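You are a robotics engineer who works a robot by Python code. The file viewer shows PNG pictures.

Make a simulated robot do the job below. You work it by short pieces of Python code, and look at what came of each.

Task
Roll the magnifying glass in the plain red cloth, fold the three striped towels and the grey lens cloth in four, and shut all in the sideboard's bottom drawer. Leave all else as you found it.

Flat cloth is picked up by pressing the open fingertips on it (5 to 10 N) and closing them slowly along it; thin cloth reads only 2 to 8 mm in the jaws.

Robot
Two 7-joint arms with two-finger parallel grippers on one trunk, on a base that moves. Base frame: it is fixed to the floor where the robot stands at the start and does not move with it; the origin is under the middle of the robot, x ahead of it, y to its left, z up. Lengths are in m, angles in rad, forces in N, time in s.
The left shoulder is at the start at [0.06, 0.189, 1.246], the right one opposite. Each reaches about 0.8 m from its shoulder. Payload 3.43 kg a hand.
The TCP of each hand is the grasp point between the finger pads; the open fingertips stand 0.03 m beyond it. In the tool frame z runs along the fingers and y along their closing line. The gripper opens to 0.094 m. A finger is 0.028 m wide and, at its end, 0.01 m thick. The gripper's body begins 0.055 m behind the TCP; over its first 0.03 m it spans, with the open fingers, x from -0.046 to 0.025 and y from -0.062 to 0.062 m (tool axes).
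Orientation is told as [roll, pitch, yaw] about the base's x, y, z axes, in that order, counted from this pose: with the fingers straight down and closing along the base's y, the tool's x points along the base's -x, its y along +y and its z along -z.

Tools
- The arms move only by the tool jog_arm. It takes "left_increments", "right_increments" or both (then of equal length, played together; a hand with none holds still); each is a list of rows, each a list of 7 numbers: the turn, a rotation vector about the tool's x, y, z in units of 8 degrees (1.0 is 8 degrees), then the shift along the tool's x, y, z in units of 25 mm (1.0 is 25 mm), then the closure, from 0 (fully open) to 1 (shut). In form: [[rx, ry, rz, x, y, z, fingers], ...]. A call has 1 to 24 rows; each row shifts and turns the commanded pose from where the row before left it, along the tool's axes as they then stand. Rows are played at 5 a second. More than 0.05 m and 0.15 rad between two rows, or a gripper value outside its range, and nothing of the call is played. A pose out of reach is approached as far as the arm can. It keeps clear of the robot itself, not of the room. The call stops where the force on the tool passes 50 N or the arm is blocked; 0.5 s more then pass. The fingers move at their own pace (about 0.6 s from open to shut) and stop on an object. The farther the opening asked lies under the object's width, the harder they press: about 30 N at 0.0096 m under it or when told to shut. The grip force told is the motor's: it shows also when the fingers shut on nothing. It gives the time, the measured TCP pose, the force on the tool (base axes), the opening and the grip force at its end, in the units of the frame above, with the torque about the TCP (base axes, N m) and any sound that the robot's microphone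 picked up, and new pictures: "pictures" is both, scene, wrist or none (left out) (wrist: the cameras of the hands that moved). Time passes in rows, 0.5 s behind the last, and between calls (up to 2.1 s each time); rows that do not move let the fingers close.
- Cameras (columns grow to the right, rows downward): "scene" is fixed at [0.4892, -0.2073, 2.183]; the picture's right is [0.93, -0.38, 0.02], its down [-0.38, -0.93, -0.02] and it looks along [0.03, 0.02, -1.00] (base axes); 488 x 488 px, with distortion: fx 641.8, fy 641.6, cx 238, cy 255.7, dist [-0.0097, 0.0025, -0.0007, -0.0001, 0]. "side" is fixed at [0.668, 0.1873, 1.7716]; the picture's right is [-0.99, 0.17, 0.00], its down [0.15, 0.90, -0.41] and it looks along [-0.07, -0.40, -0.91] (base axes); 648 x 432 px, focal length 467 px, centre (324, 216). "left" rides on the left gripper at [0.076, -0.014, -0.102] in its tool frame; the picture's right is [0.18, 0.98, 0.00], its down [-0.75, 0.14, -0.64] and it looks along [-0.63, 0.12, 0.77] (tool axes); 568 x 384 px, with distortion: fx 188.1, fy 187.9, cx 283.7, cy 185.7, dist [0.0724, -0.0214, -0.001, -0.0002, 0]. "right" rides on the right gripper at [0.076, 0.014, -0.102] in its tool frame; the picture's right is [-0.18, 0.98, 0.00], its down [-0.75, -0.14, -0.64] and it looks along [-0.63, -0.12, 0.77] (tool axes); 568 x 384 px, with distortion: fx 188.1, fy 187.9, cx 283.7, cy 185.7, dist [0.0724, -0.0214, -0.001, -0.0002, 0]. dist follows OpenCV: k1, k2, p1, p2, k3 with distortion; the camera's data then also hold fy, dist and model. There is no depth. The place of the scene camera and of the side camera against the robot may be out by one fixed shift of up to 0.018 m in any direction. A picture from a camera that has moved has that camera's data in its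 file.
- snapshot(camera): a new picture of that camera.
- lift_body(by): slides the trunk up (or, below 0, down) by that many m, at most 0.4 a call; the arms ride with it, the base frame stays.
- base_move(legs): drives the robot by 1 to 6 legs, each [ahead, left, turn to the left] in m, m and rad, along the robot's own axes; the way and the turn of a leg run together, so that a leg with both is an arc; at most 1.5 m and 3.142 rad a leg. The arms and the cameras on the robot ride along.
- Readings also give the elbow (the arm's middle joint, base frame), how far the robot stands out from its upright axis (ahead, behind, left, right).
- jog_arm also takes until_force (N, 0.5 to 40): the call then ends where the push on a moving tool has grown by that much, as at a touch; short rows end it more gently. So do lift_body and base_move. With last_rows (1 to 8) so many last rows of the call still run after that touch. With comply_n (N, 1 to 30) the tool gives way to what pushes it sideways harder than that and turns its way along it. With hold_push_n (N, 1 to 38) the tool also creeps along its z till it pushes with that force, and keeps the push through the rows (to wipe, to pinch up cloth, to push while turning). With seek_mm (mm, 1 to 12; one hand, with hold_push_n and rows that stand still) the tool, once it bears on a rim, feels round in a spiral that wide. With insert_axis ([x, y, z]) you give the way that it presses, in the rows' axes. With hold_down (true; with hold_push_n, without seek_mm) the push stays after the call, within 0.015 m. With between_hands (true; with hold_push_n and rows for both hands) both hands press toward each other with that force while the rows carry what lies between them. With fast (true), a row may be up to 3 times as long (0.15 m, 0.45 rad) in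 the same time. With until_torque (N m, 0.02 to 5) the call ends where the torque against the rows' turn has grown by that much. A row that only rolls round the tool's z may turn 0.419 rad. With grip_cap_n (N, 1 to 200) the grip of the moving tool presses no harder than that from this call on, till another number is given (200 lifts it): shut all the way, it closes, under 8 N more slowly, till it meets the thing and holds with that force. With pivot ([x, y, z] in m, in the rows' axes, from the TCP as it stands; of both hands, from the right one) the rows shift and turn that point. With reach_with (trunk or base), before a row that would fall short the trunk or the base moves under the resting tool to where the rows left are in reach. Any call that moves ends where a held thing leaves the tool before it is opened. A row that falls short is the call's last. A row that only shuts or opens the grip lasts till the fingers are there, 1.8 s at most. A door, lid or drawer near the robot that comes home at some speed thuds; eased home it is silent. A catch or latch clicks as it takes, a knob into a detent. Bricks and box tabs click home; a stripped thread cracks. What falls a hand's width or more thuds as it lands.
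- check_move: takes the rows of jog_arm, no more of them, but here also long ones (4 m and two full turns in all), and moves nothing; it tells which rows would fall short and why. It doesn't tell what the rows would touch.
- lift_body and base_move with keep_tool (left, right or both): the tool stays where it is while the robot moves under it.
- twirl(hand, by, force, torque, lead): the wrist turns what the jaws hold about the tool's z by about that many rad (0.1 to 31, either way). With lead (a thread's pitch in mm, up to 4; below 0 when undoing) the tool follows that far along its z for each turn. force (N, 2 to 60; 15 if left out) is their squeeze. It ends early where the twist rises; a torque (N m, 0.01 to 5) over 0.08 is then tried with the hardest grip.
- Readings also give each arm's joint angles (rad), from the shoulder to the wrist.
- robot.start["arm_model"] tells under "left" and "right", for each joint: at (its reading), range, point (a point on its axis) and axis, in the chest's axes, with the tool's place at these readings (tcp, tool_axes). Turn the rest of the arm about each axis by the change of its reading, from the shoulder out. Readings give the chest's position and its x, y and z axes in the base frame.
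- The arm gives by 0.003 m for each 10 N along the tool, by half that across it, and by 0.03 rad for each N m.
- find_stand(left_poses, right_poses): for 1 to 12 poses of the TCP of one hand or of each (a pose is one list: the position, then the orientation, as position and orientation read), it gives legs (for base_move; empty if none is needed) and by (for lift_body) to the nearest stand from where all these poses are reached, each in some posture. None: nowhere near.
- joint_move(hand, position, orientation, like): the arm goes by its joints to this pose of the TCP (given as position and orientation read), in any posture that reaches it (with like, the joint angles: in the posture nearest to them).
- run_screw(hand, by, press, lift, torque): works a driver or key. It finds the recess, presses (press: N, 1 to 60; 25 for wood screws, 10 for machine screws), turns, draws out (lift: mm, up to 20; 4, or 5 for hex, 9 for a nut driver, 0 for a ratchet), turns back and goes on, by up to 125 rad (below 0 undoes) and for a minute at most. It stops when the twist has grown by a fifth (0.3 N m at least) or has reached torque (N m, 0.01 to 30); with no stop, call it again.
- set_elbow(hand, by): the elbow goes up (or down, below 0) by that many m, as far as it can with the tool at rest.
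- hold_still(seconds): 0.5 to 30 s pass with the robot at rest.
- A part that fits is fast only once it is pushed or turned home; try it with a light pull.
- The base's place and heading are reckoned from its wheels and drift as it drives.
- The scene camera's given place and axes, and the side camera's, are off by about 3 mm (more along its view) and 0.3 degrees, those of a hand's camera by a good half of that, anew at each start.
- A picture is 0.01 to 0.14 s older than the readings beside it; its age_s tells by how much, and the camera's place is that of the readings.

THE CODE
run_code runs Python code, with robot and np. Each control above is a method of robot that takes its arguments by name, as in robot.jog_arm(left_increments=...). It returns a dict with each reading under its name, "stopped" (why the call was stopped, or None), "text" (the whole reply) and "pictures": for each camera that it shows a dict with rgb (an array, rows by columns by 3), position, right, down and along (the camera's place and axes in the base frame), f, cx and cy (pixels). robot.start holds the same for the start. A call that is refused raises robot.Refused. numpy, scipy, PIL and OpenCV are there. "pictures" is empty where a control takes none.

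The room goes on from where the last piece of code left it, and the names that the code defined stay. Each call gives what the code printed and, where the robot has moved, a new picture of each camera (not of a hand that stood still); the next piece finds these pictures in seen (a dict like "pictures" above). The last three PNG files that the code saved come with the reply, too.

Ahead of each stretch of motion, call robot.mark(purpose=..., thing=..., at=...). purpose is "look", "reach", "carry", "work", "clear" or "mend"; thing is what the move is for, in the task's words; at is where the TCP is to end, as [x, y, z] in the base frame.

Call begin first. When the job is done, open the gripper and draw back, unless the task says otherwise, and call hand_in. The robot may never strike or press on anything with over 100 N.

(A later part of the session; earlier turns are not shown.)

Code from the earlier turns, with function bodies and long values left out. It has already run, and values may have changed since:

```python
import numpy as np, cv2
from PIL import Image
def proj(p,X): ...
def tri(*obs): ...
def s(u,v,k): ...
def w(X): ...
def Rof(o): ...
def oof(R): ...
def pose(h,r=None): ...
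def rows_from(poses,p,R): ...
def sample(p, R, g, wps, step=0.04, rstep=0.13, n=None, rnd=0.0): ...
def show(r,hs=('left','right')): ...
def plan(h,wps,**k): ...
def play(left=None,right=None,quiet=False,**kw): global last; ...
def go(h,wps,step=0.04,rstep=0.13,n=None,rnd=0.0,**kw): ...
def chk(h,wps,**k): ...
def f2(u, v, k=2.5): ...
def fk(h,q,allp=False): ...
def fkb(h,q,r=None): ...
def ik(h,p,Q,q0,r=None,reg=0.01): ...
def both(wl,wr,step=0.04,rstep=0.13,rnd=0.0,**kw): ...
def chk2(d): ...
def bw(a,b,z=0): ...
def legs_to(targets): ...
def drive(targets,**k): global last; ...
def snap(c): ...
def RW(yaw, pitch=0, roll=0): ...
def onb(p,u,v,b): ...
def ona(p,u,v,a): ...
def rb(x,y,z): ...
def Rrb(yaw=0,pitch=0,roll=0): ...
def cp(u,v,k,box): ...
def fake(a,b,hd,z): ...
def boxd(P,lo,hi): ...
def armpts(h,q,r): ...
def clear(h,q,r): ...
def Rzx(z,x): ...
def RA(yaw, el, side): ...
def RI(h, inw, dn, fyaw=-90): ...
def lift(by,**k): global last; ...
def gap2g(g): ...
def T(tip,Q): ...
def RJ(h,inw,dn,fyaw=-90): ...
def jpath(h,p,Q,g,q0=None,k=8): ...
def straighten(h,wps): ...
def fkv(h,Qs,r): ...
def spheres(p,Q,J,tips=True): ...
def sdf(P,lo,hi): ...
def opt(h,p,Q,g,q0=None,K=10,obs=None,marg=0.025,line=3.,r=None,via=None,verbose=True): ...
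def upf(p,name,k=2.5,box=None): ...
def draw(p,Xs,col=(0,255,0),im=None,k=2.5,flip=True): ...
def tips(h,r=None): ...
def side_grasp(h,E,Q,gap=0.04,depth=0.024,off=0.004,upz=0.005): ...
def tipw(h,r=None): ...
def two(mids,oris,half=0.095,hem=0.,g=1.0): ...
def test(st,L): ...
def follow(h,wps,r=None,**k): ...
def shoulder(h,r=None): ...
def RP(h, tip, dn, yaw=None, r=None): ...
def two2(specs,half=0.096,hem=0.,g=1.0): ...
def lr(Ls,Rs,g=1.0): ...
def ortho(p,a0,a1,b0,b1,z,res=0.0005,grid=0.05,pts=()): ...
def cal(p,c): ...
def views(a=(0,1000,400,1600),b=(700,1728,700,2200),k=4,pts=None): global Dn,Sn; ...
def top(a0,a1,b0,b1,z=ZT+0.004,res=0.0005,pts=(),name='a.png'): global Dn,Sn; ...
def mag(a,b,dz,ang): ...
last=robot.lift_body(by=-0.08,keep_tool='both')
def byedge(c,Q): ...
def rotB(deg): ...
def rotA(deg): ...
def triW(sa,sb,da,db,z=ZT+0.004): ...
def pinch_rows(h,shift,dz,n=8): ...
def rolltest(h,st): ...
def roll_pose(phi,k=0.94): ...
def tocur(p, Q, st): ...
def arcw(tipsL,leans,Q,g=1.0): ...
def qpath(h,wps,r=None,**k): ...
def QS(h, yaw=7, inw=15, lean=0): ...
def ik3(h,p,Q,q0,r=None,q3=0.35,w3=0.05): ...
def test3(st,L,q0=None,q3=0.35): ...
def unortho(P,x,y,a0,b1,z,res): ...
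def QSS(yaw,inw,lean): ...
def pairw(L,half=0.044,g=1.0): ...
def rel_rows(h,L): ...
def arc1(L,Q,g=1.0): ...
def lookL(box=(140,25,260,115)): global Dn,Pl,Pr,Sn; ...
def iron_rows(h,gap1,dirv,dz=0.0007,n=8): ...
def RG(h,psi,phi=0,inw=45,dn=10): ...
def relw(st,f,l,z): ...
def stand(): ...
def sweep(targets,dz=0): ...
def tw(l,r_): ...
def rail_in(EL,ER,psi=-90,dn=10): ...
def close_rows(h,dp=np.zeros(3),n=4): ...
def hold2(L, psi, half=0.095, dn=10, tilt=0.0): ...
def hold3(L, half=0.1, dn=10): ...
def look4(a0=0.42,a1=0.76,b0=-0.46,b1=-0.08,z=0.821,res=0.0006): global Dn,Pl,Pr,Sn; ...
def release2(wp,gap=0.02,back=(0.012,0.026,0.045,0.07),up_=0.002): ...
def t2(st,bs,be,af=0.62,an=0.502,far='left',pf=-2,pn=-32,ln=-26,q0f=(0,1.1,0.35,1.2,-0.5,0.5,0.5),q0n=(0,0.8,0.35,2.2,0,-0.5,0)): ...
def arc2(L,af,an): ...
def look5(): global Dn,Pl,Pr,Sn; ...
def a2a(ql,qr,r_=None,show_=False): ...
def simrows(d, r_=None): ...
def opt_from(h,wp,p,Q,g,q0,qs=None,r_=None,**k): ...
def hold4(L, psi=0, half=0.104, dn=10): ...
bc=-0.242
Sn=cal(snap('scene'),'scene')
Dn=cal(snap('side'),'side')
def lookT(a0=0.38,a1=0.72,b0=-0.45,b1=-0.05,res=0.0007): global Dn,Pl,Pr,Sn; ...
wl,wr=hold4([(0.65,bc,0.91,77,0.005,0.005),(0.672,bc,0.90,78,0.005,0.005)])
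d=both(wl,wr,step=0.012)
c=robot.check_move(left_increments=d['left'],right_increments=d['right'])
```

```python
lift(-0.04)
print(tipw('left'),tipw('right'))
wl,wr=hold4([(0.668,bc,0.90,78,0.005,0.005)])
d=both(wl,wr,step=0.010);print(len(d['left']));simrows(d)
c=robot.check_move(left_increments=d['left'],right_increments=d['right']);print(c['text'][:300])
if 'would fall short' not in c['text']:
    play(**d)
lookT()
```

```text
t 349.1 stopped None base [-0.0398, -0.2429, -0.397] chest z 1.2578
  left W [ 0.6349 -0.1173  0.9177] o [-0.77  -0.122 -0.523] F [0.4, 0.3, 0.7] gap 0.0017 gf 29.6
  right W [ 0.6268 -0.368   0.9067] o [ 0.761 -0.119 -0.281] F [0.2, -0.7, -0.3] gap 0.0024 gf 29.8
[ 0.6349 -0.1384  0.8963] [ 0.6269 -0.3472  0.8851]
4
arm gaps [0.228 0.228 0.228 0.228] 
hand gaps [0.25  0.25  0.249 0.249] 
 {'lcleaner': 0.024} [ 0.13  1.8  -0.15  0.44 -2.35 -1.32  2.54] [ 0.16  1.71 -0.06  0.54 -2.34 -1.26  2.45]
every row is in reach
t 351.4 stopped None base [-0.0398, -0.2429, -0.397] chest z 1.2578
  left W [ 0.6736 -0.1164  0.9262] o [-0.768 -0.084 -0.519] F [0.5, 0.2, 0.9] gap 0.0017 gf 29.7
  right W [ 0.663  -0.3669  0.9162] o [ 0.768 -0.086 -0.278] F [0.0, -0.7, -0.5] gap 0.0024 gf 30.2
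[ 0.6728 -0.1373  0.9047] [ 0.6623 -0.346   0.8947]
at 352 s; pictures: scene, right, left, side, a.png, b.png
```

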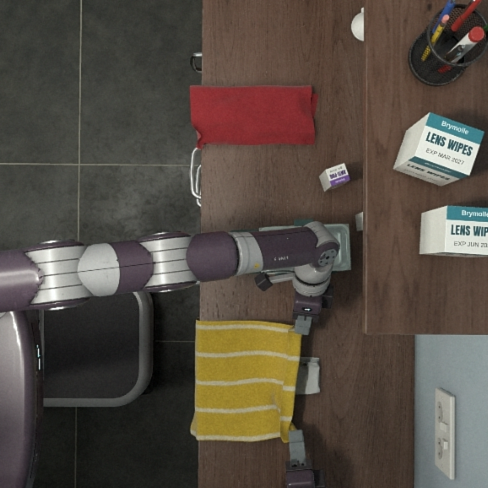

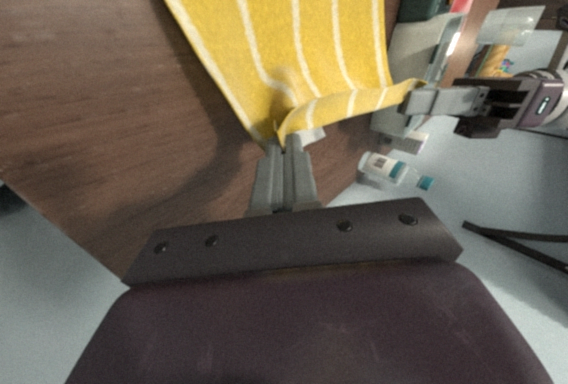

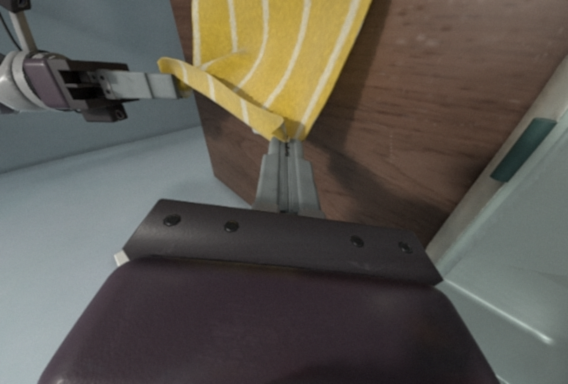

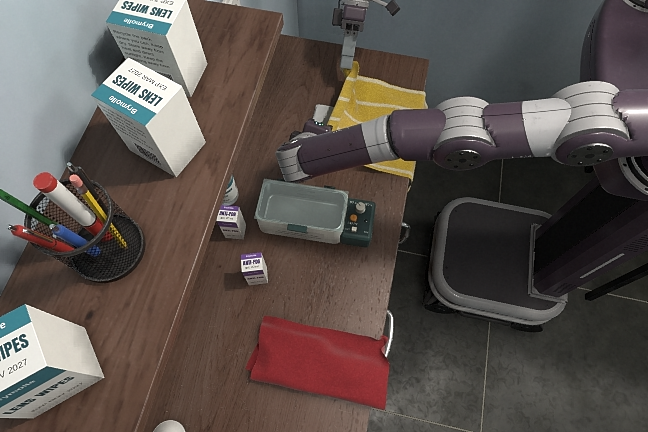

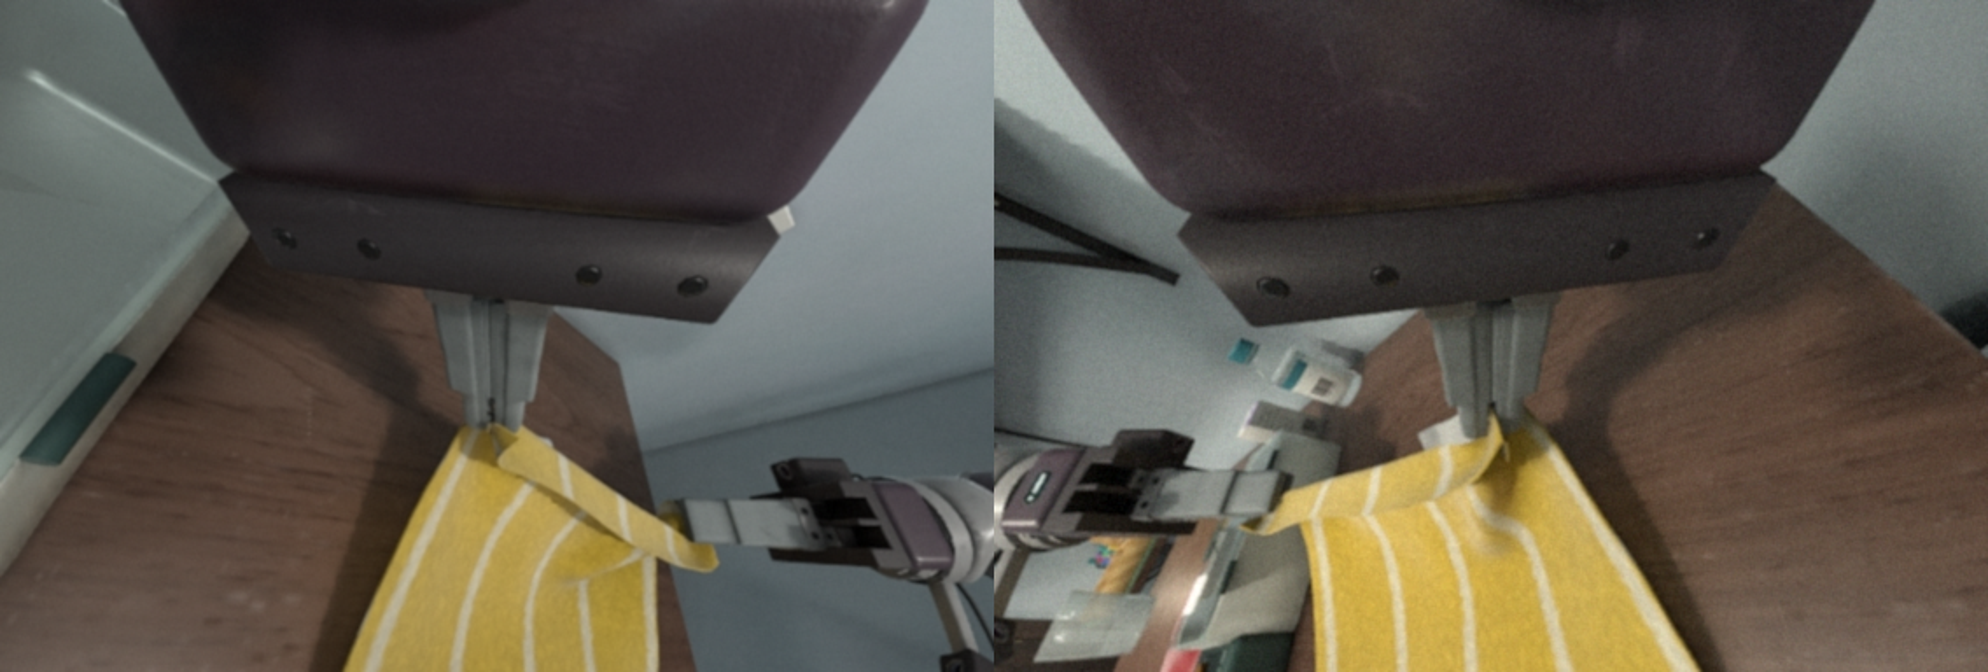

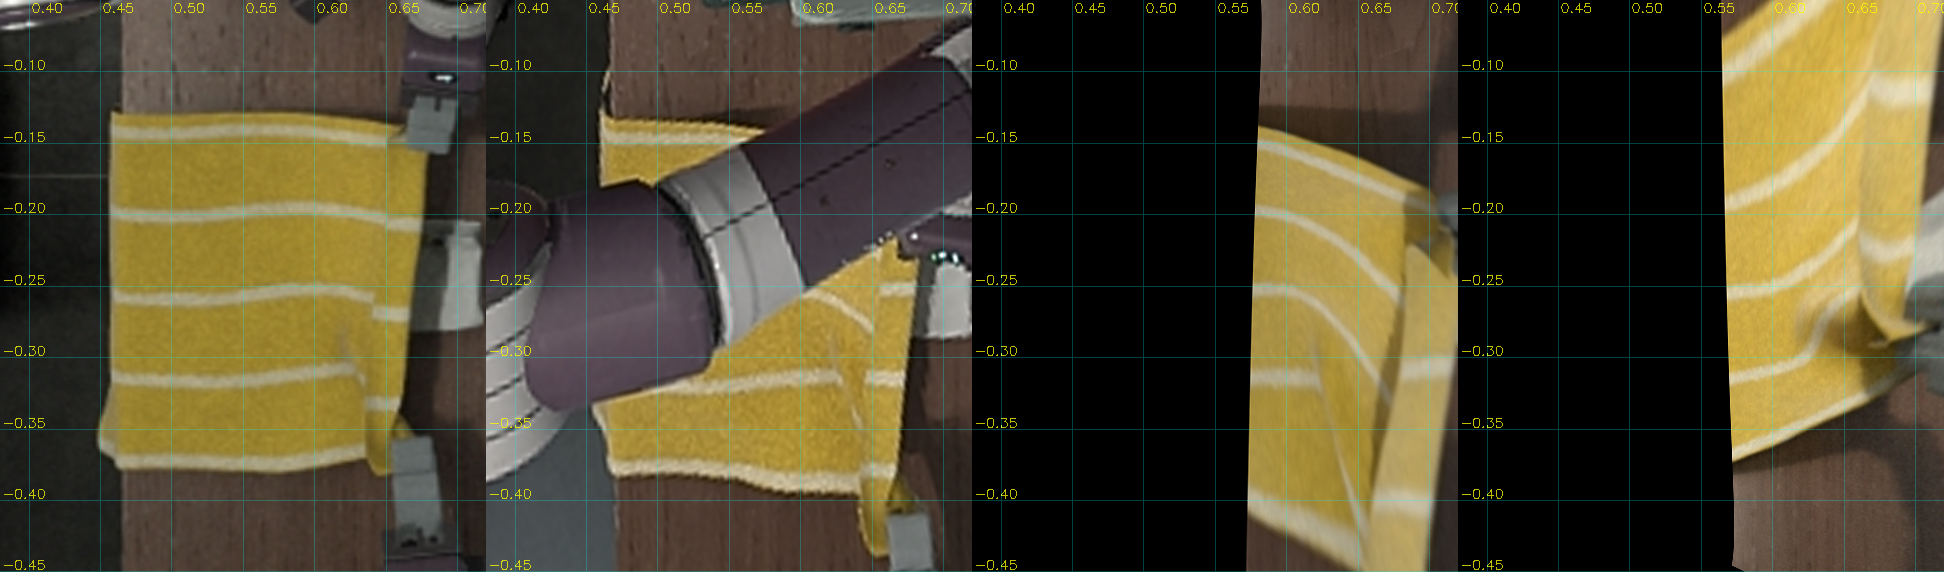

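```python
Image.fromarray(np.hstack([ortho(Dn,0.42,0.52,-0.17,-0.04,0.82,0.00015,grid=0.02),ortho(Sn,0.42,0.52,-0.42,-0.29,0.82,0.00015,grid=0.02),ortho(Dn,0.42,0.52,-0.42,-0.29,0.82,0.00015,grid=0.02)])).save('a.png')
print(w(Dn['position']),w(Sn['position']))
```

```text
[0.5392 0.4075 1.7536] [ 0.5222 -0.0267  2.165 ]
at 352 s; pictures: none, as the robot has not moved
```

```python
import os;print(os.getcwd())
im=np.hstack([ortho(Dn,0.42,0.52,-0.17,-0.04,0.82,0.0002,grid=0.02),ortho(Sn,0.42,0.52,-0.42,-0.29,0.82,0.0002,grid=0.02),ortho(Dn,0.42,0.52,-0.42,-0.29,0.82,0.0002,grid=0.02)]);print(im.shape)
Image.fromarray(im).save('a.png')
```

```text
/workdir/runs/start0
(650, 1503, 3)
at 352 s; pictures: a.png
```

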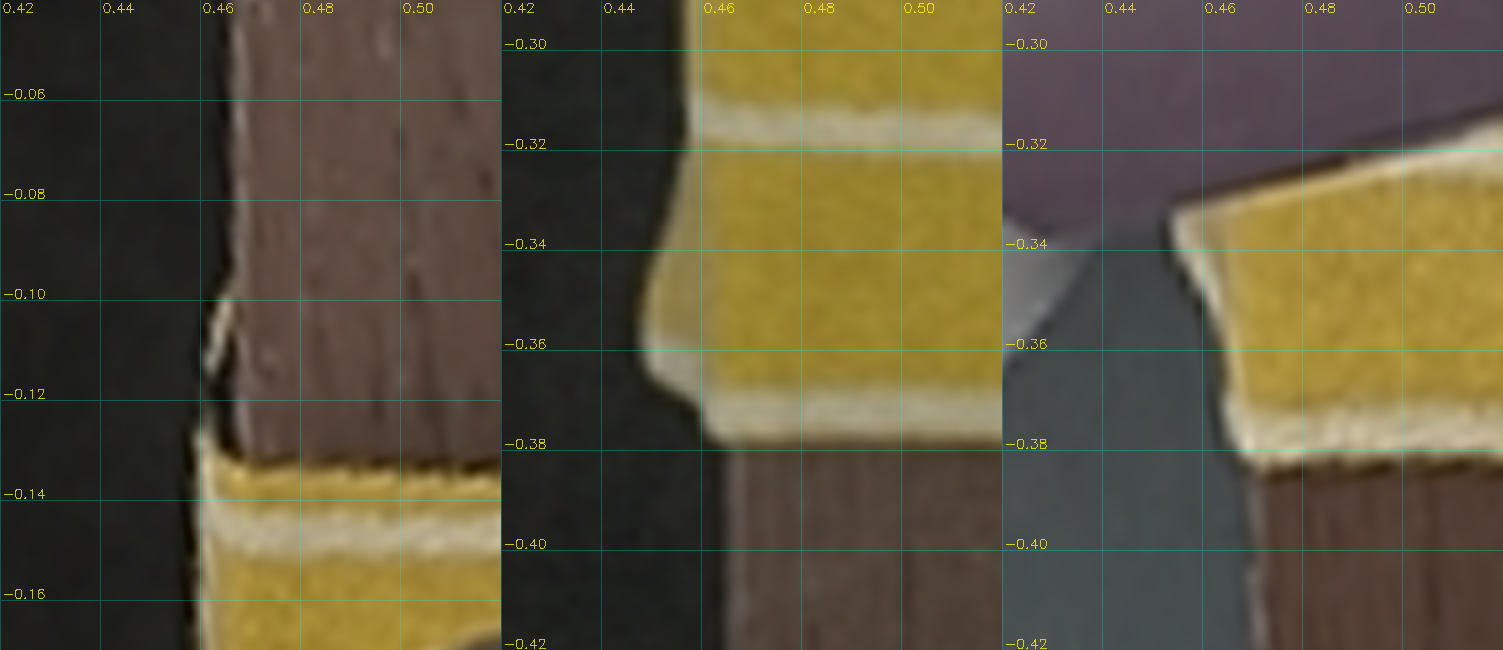

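```python
wl,wr=hold4([(0.69,bc,0.90,78,0.005,0.005)])
d=both(wl,wr,step=0.008);print(len(d['left']));simrows(d)
c=robot.check_move(left_increments=d['left'],right_increments=d['right']);print(c['text'][:300])
if 'would fall short' not in c['text']: play(**d)
else:
    last=robot.base_move(legs=[[0.022,0,0]]);show(last)
lookT()
def tailv():
    Image.fromarray(np.hstack([ortho(P,0.42,0.50,-0.42,-0.06,0.82,0.0004,grid=0.02) for P in(Sn,Dn)])).rotate(90,expand=True).resize((1800,800),Image.BICUBIC).save('a.png')
tailv()
```

```text
3
arm gaps [0.228 0.228 0.228] 
hand gaps [0.249 0.247 0.246] 
 {'lcleaner': 0.032} [ 0.12  1.88 -0.22  0.34 -2.36 -1.32  2.6 ] [ 0.15  1.9  -0.22  0.34 -2.36 -1.33  2.57]
left hand would fall short: row 1, 2, 3 (row 1: the arm is stretched; short by 0.004 m and 0.0 rad; the last pose is in reach with the trunk moved by -0.1 m; with reach_with the robot looks for a place from which the rows are in reach)
right hand would fall short: row 2, 3 (row 2: the arm is stretch
t 353.1 stopped None base [-0.0188, -0.2516, -0.394] chest z 1.258
  left W [ 0.6962 -0.1164  0.9259] o [-0.768 -0.084 -0.519] F [0.4, 0.5, 0.3] gap 0.0017 gf 30.0
  right W [ 0.6856 -0.3663  0.9166] o [ 0.766 -0.085 -0.278] F [0.2, -0.8, -0.3] gap 0.0024 gf 30.3
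[ 0.6955 -0.1373  0.9044] [ 0.685  -0.3455  0.8951]
at 353 s; pictures: scene, right, left, side, b.png, a.png
```

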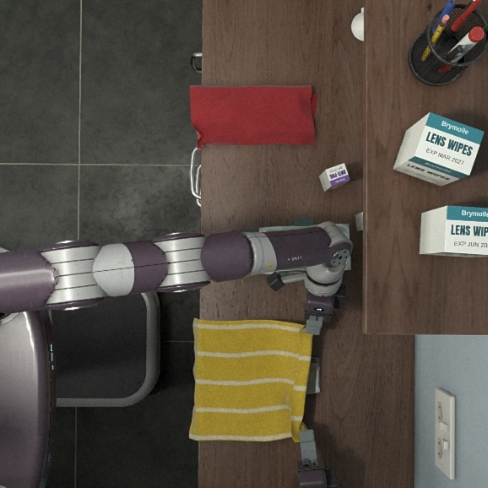

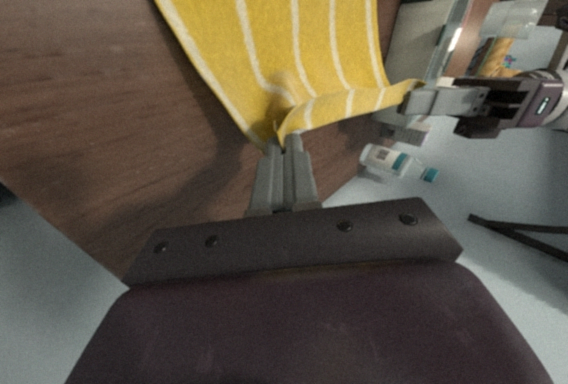

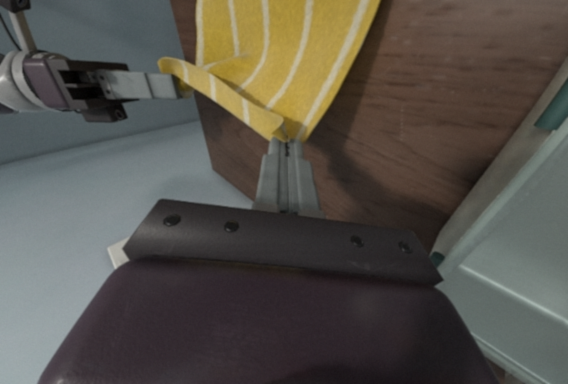

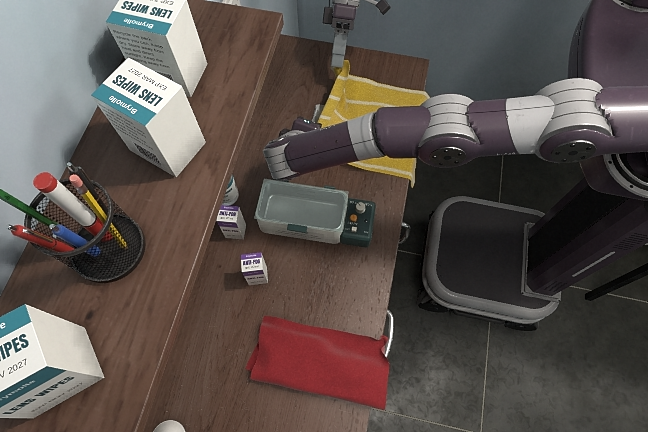

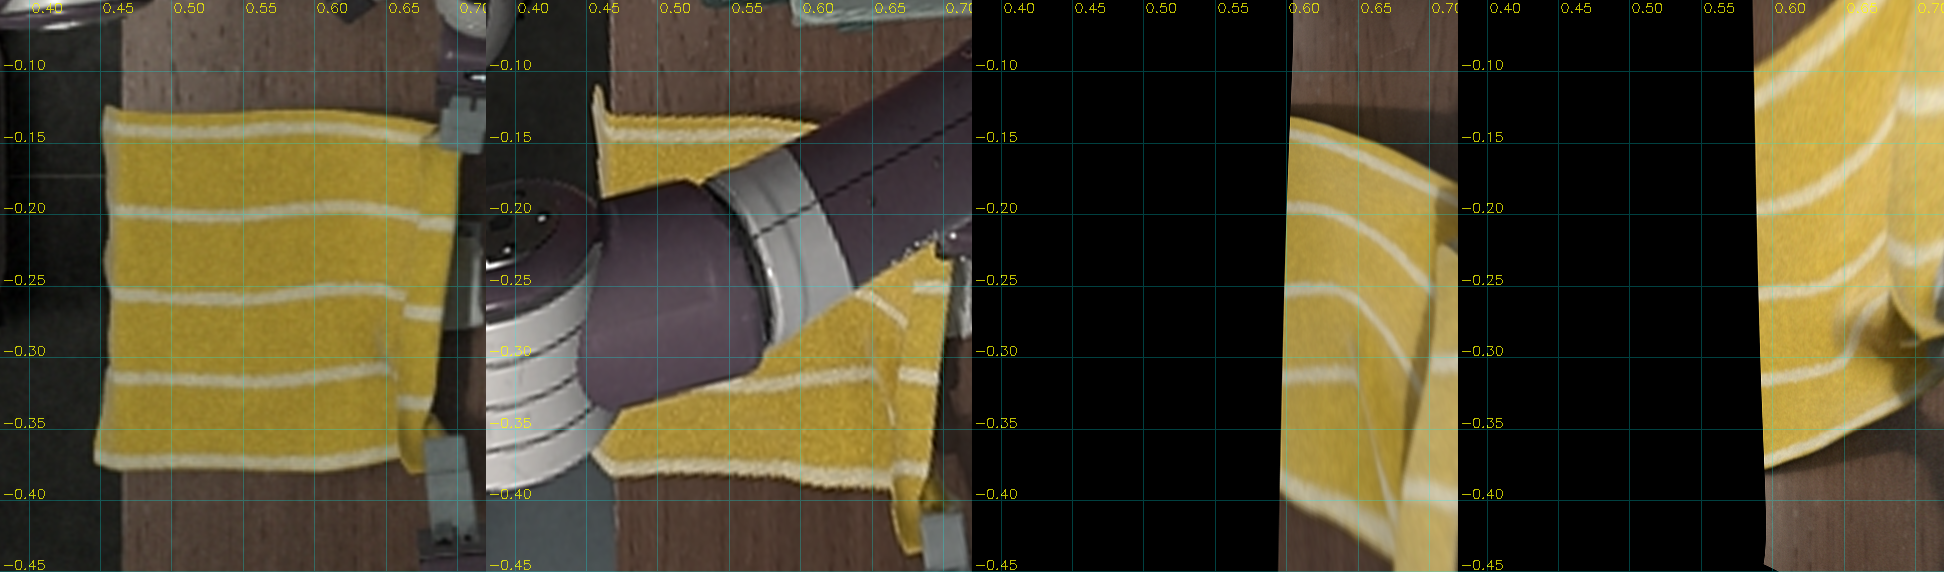

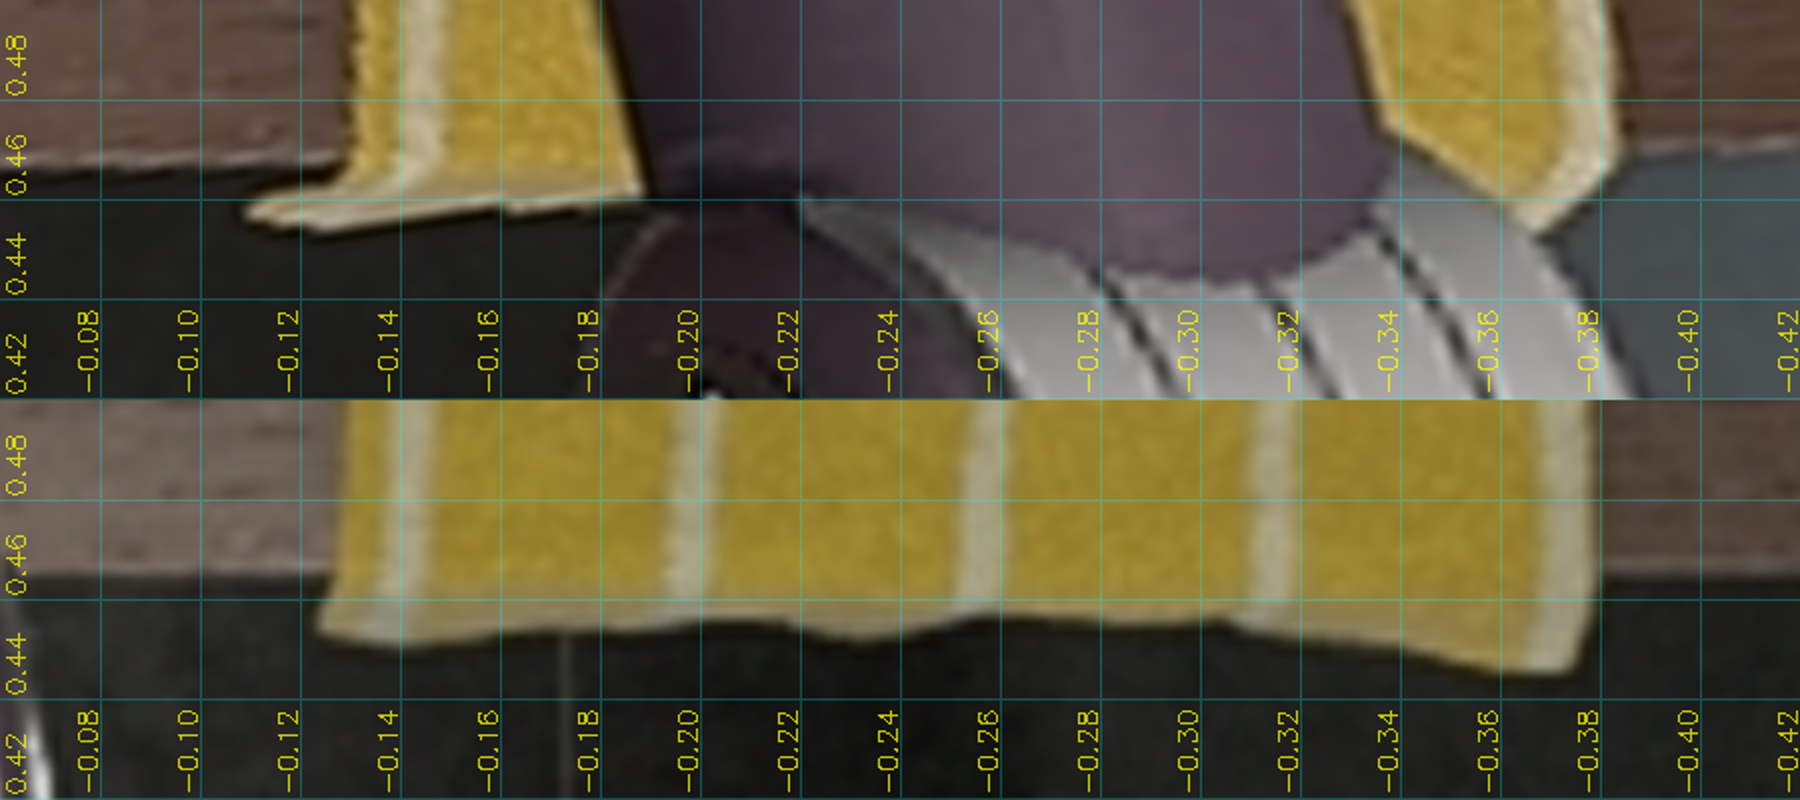

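```python
robot.mark(purpose='work',thing='yellow striped towel',at=[float(x) for x in bw(0.466,-0.245,0.85)])
bc=-0.244
wl,wr=hold4([(0.689,-0.242,0.913,78,0.005,0.014),(0.66,-0.243,0.926,78,0.005,0.010),(0.62,bc,0.93,79,0.002,0.005),(0.56,bc,0.912,81,0.0,0.003),(0.50,bc,0.868,83,0.0,0.001)])
d1=both(wl[:1],wr[:1],step=0.012);print(len(d1['left']))
c=robot.check_move(left_increments=d1['left'],right_increments=d1['right']);print(c['text'][:300])
d=both(wl,wr,step=0.02);print(len(d['left']));simrows(d)
c=robot.check_move(left_increments=d['left'],right_increments=d['right']);print(c['text'][:300])
```

```text
2
every row is in reach
12
arm gaps [0.228 0.228 0.228 0.228 0.228 0.228 0.228 0.228 0.228 0.228 0.228 0.228] 
hand gaps [0.25  0.25  0.25  0.249 0.249 0.249 0.249 0.249 0.249 0.249 0.248 0.248] 
 {'lcleaner': 0.022, 'lpanel': 0.025} [ 0.18  1.11  0.43  1.41 -2.04 -0.85  1.8 ] [ 0.23  1.11  0.47  1.37 -2.09 -0.86  1.81]
every row is in reach
at 353 s; pictures: scene, side
```

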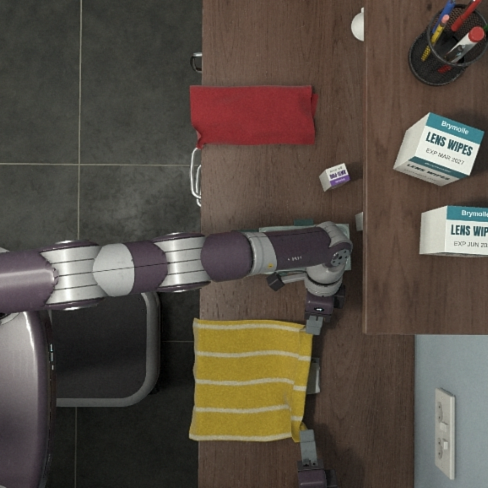

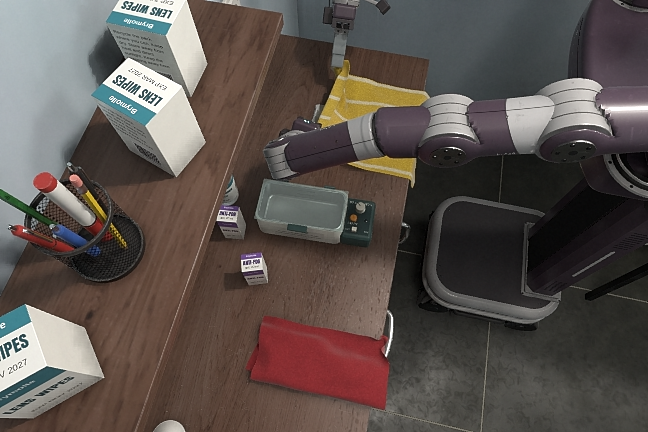

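```python
play(**d);lookT()
```

```text
t 356.9 stopped None base [-0.0189, -0.2516, -0.394] chest z 1.258
  left W [ 0.5022 -0.1198  0.8906] o [-0.774  0.002 -0.522] F [0.4, 0.2, 0.7] gap 0.0017 gf 29.8
  right W [ 0.5029 -0.3686  0.8882] o [ 0.778  0.002 -0.271] F [0.1, -1.1, -0.4] gap 0.0024 gf 30.2
[ 0.4996 -0.1406  0.8691] [ 0.5002 -0.3477  0.8668]
at 357 s; pictures: scene, right, left, side, a.png, b.png
```

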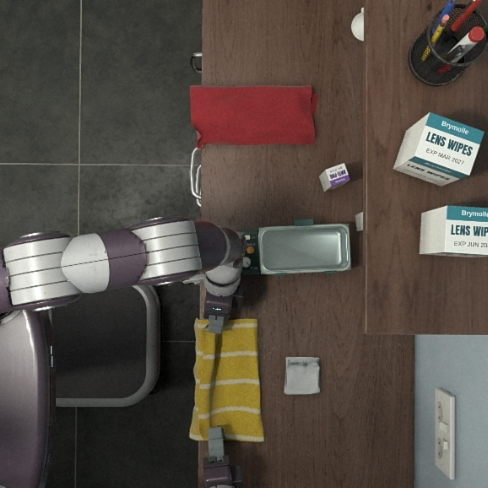

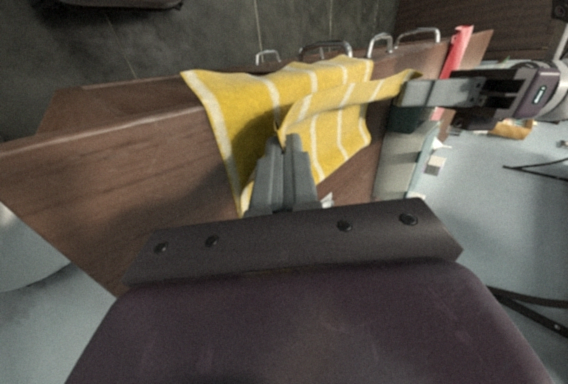

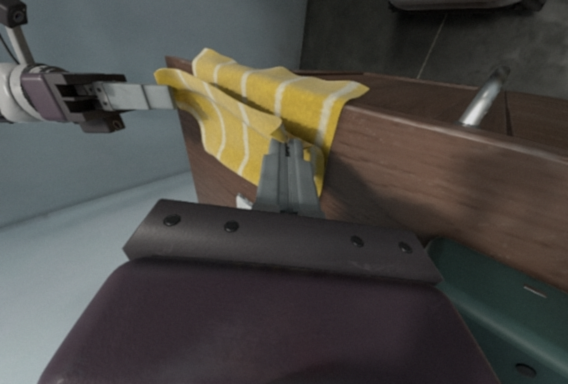

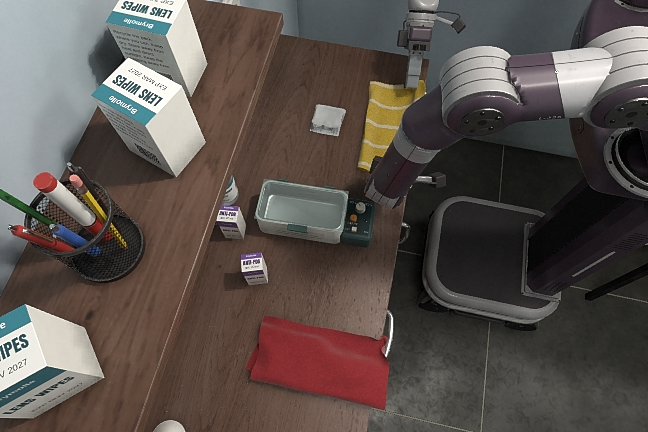

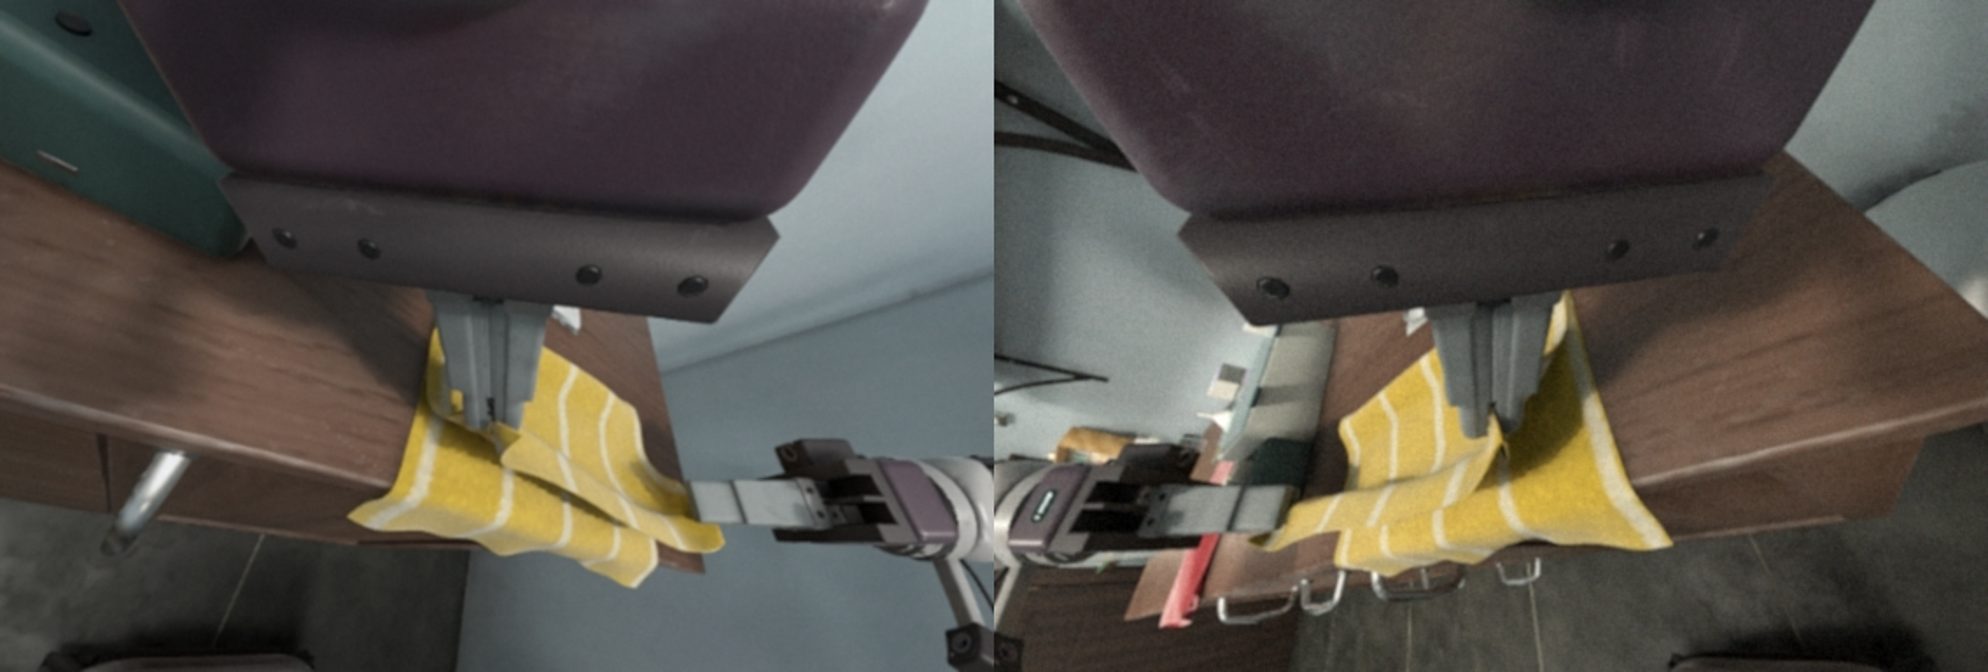

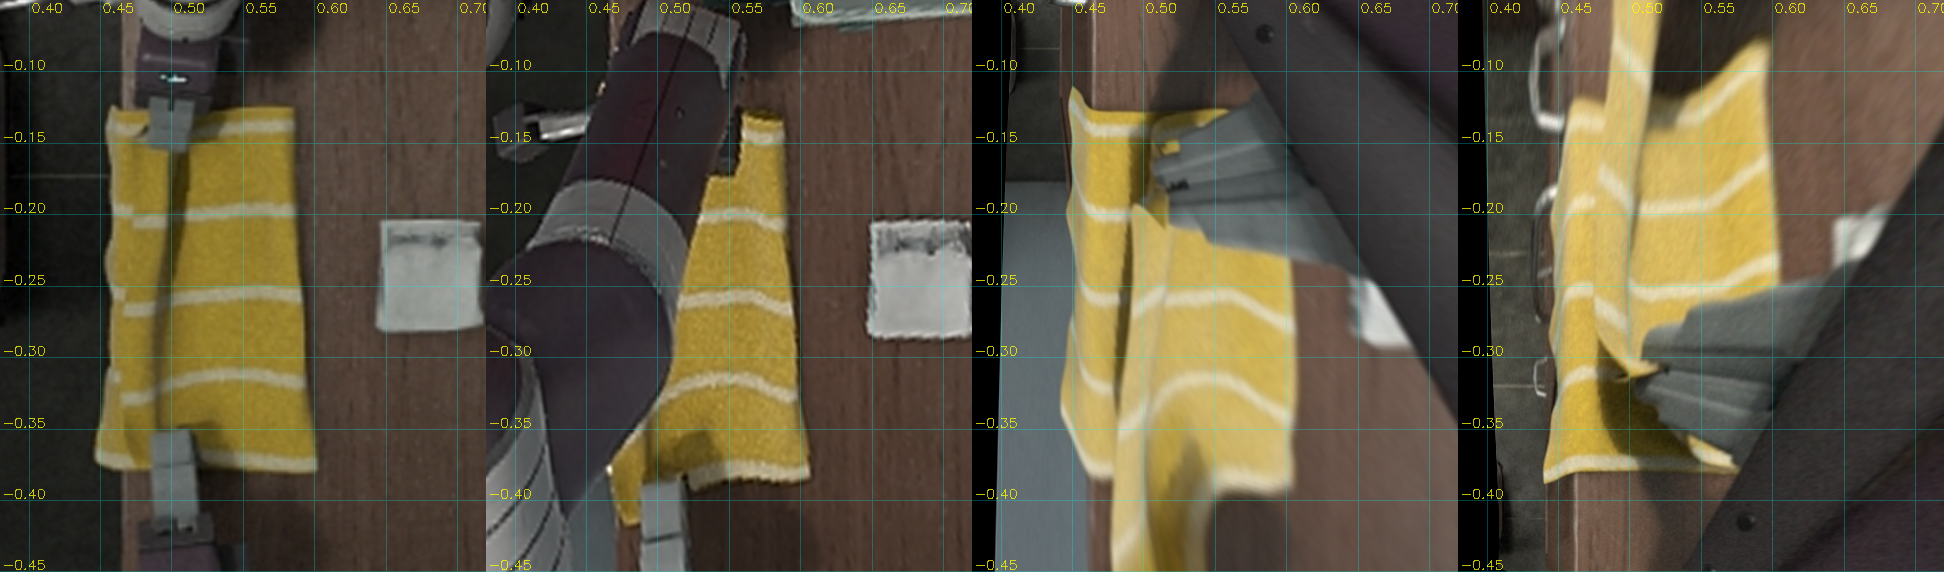

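```python
bc=-0.2425
wl,wr=hold4([(0.478,bc,0.851,84,-0.002,0.0),(0.460,bc,0.834,85,-0.005,0.0)])
d=both(wl,wr,step=0.014);print(len(d['left']));simrows(d)
rl,rr=release2(wl[-1]),release2(wr[-1])
simrows(dict(left=d['left']+rows_from(rl,wl[-1][0],wl[-1][1]),right=d['right']+rows_from(rr,wr[-1][0],wr[-1][1])))
play(**d);lookT(res=0.0006,a0=0.40,a1=0.66,b0=-0.42,b1=-0.08)
```

```text
5
arm gaps [0.228 0.228 0.228 0.228 0.228] 
hand gaps [0.248 0.248 0.249 0.249 0.249] 
 {'lsb': 0.038, 'lcleaner': 0.037, 'lpanel': 0.007, 'rsb': 0.038} [ 0.21  1.17  0.51  1.42 -1.98 -0.8   1.68] [ 0.24  1.17  0.52  1.36 -2.05 -0.82  1.74]
arm gaps [0.228 0.228 0.228 0.228 0.228 0.228 0.228 0.228 0.228 0.228 0.228] 
hand gaps [0.248 0.248 0.249 0.249 0.249 0.249 0.249 0.265 0.285 0.311 0.346] 
 {'lsb': 0.038, 'lcleaner': 0.037, 'lpanel': 0.007, 'rsb': 0.038} [ 0.33  1.04  0.46  1.51 -2.17 -0.85  1.78] [ 0.36  1.05  0.47  1.44 -2.23 -0.89  1.83]
t 358.3 stopped None base [-0.0189, -0.2516, -0.394] chest z 1.2581
  left W [ 0.4579 -0.1178  0.855 ] o [-0.787  0.033 -0.518] F [0.4, 0.3, 0.4] gap 0.0017 gf 30.1
  right W [ 0.4683 -0.3675  0.8548] o [ 0.784  0.031 -0.278] F [0.0, -1.0, -0.4] gap 0.0024 gf 30.5
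[ 0.4546 -0.1388  0.8338] [ 0.4651 -0.3465  0.8336]
at 359 s; pictures: scene, right, left, side, a.png, b.png
```

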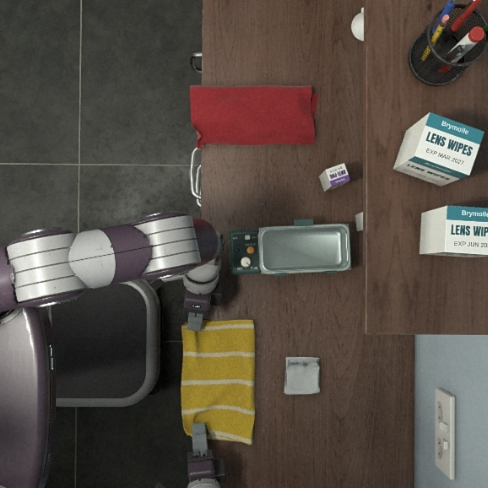

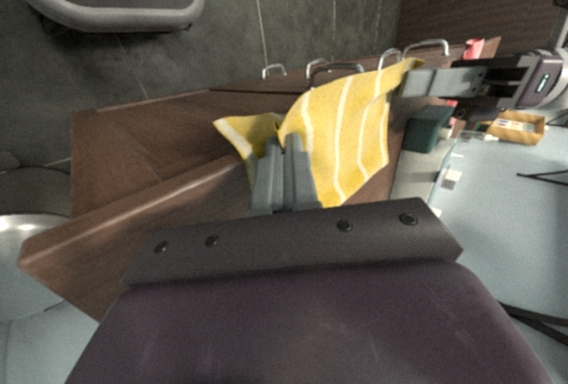

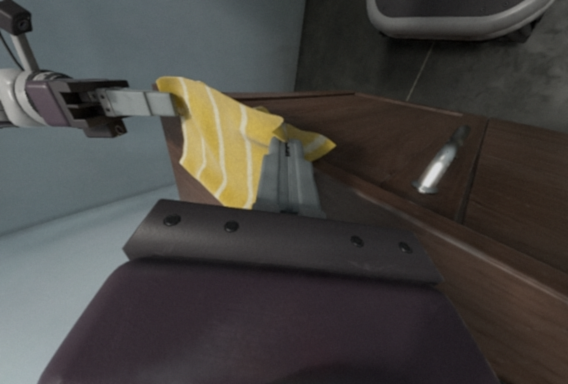

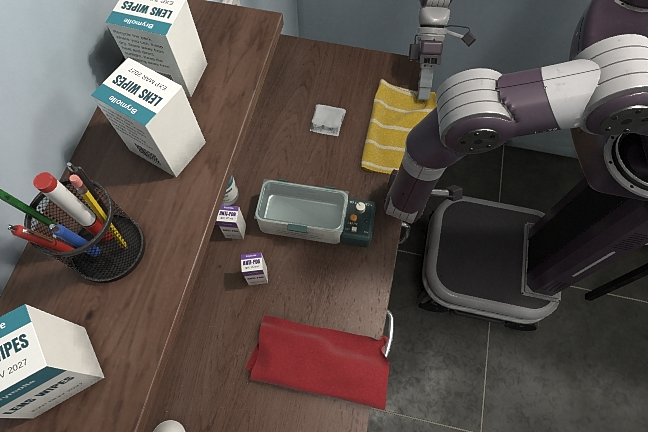

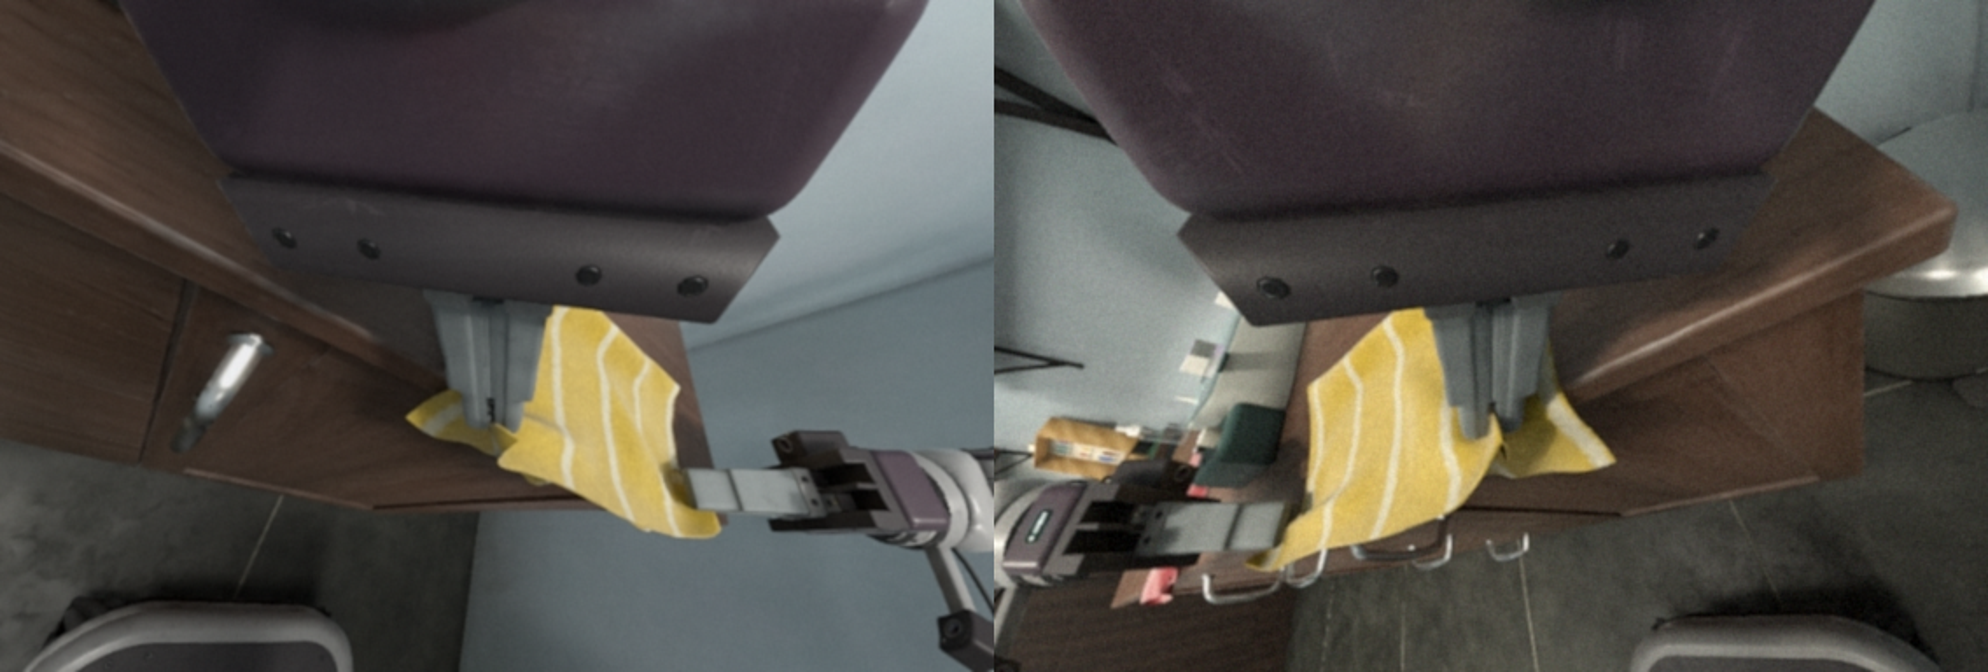

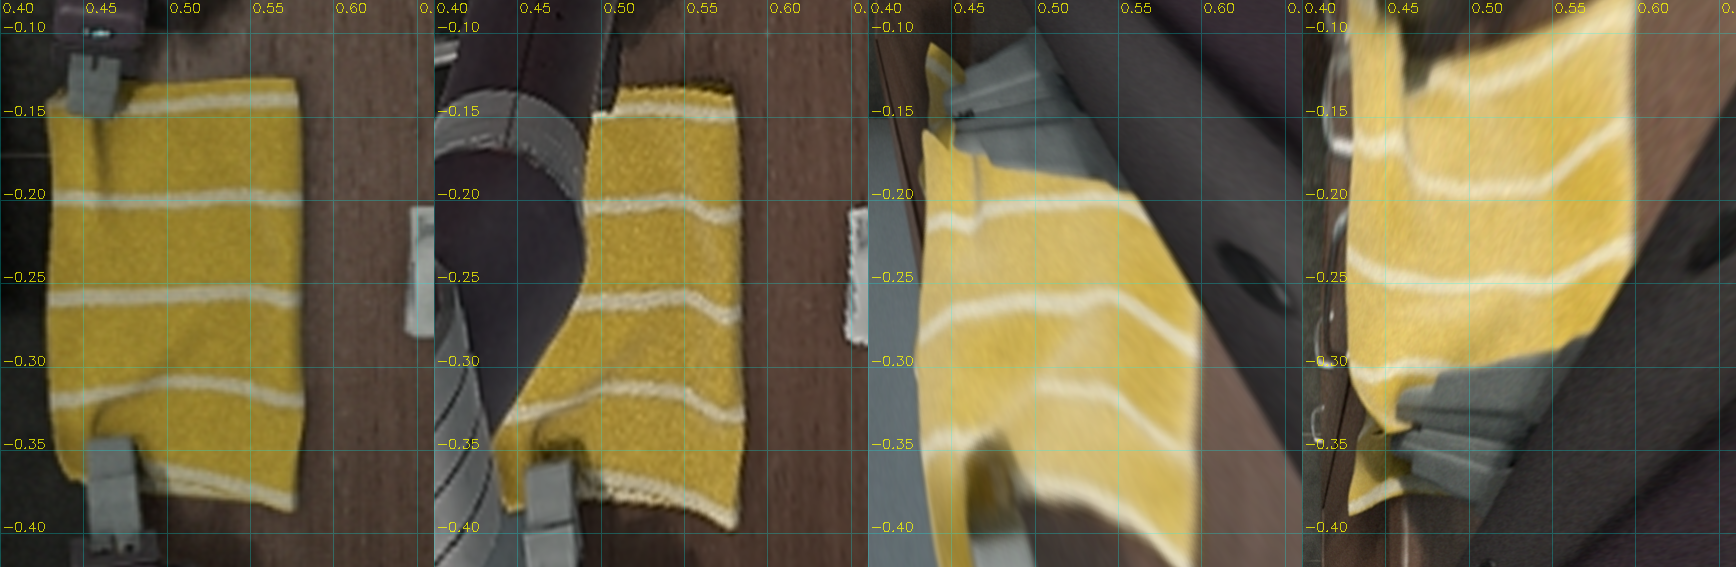

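```python
robot.mark(purpose='clear',thing='yellow striped towel',at=[float(x) for x in rr[-1][0]])
play(left=rel_rows('left',rl),right=rel_rows('right',rr));lookT(res=0.0006,a0=0.40,a1=0.66,b0=-0.42,b1=-0.08)
```

```text
t 360.9 stopped None base [-0.0189, -0.2516, -0.394] chest z 1.2579
  left W [ 0.4665 -0.0683  0.9077] o [-0.779  0.035 -0.517] F [0.7, 0.4, 0.0] gap 0.0197 gf 0.1
  right W [ 0.476  -0.4159  0.9074] o [ 0.785  0.04  -0.279] F [0.2, -0.9, -0.8] gap 0.0194 gf 0.0
[ 0.4632 -0.0892  0.8864] [ 0.4727 -0.3949  0.8862]
at 362 s; pictures: scene, right, left, side, a.png, b.png
```

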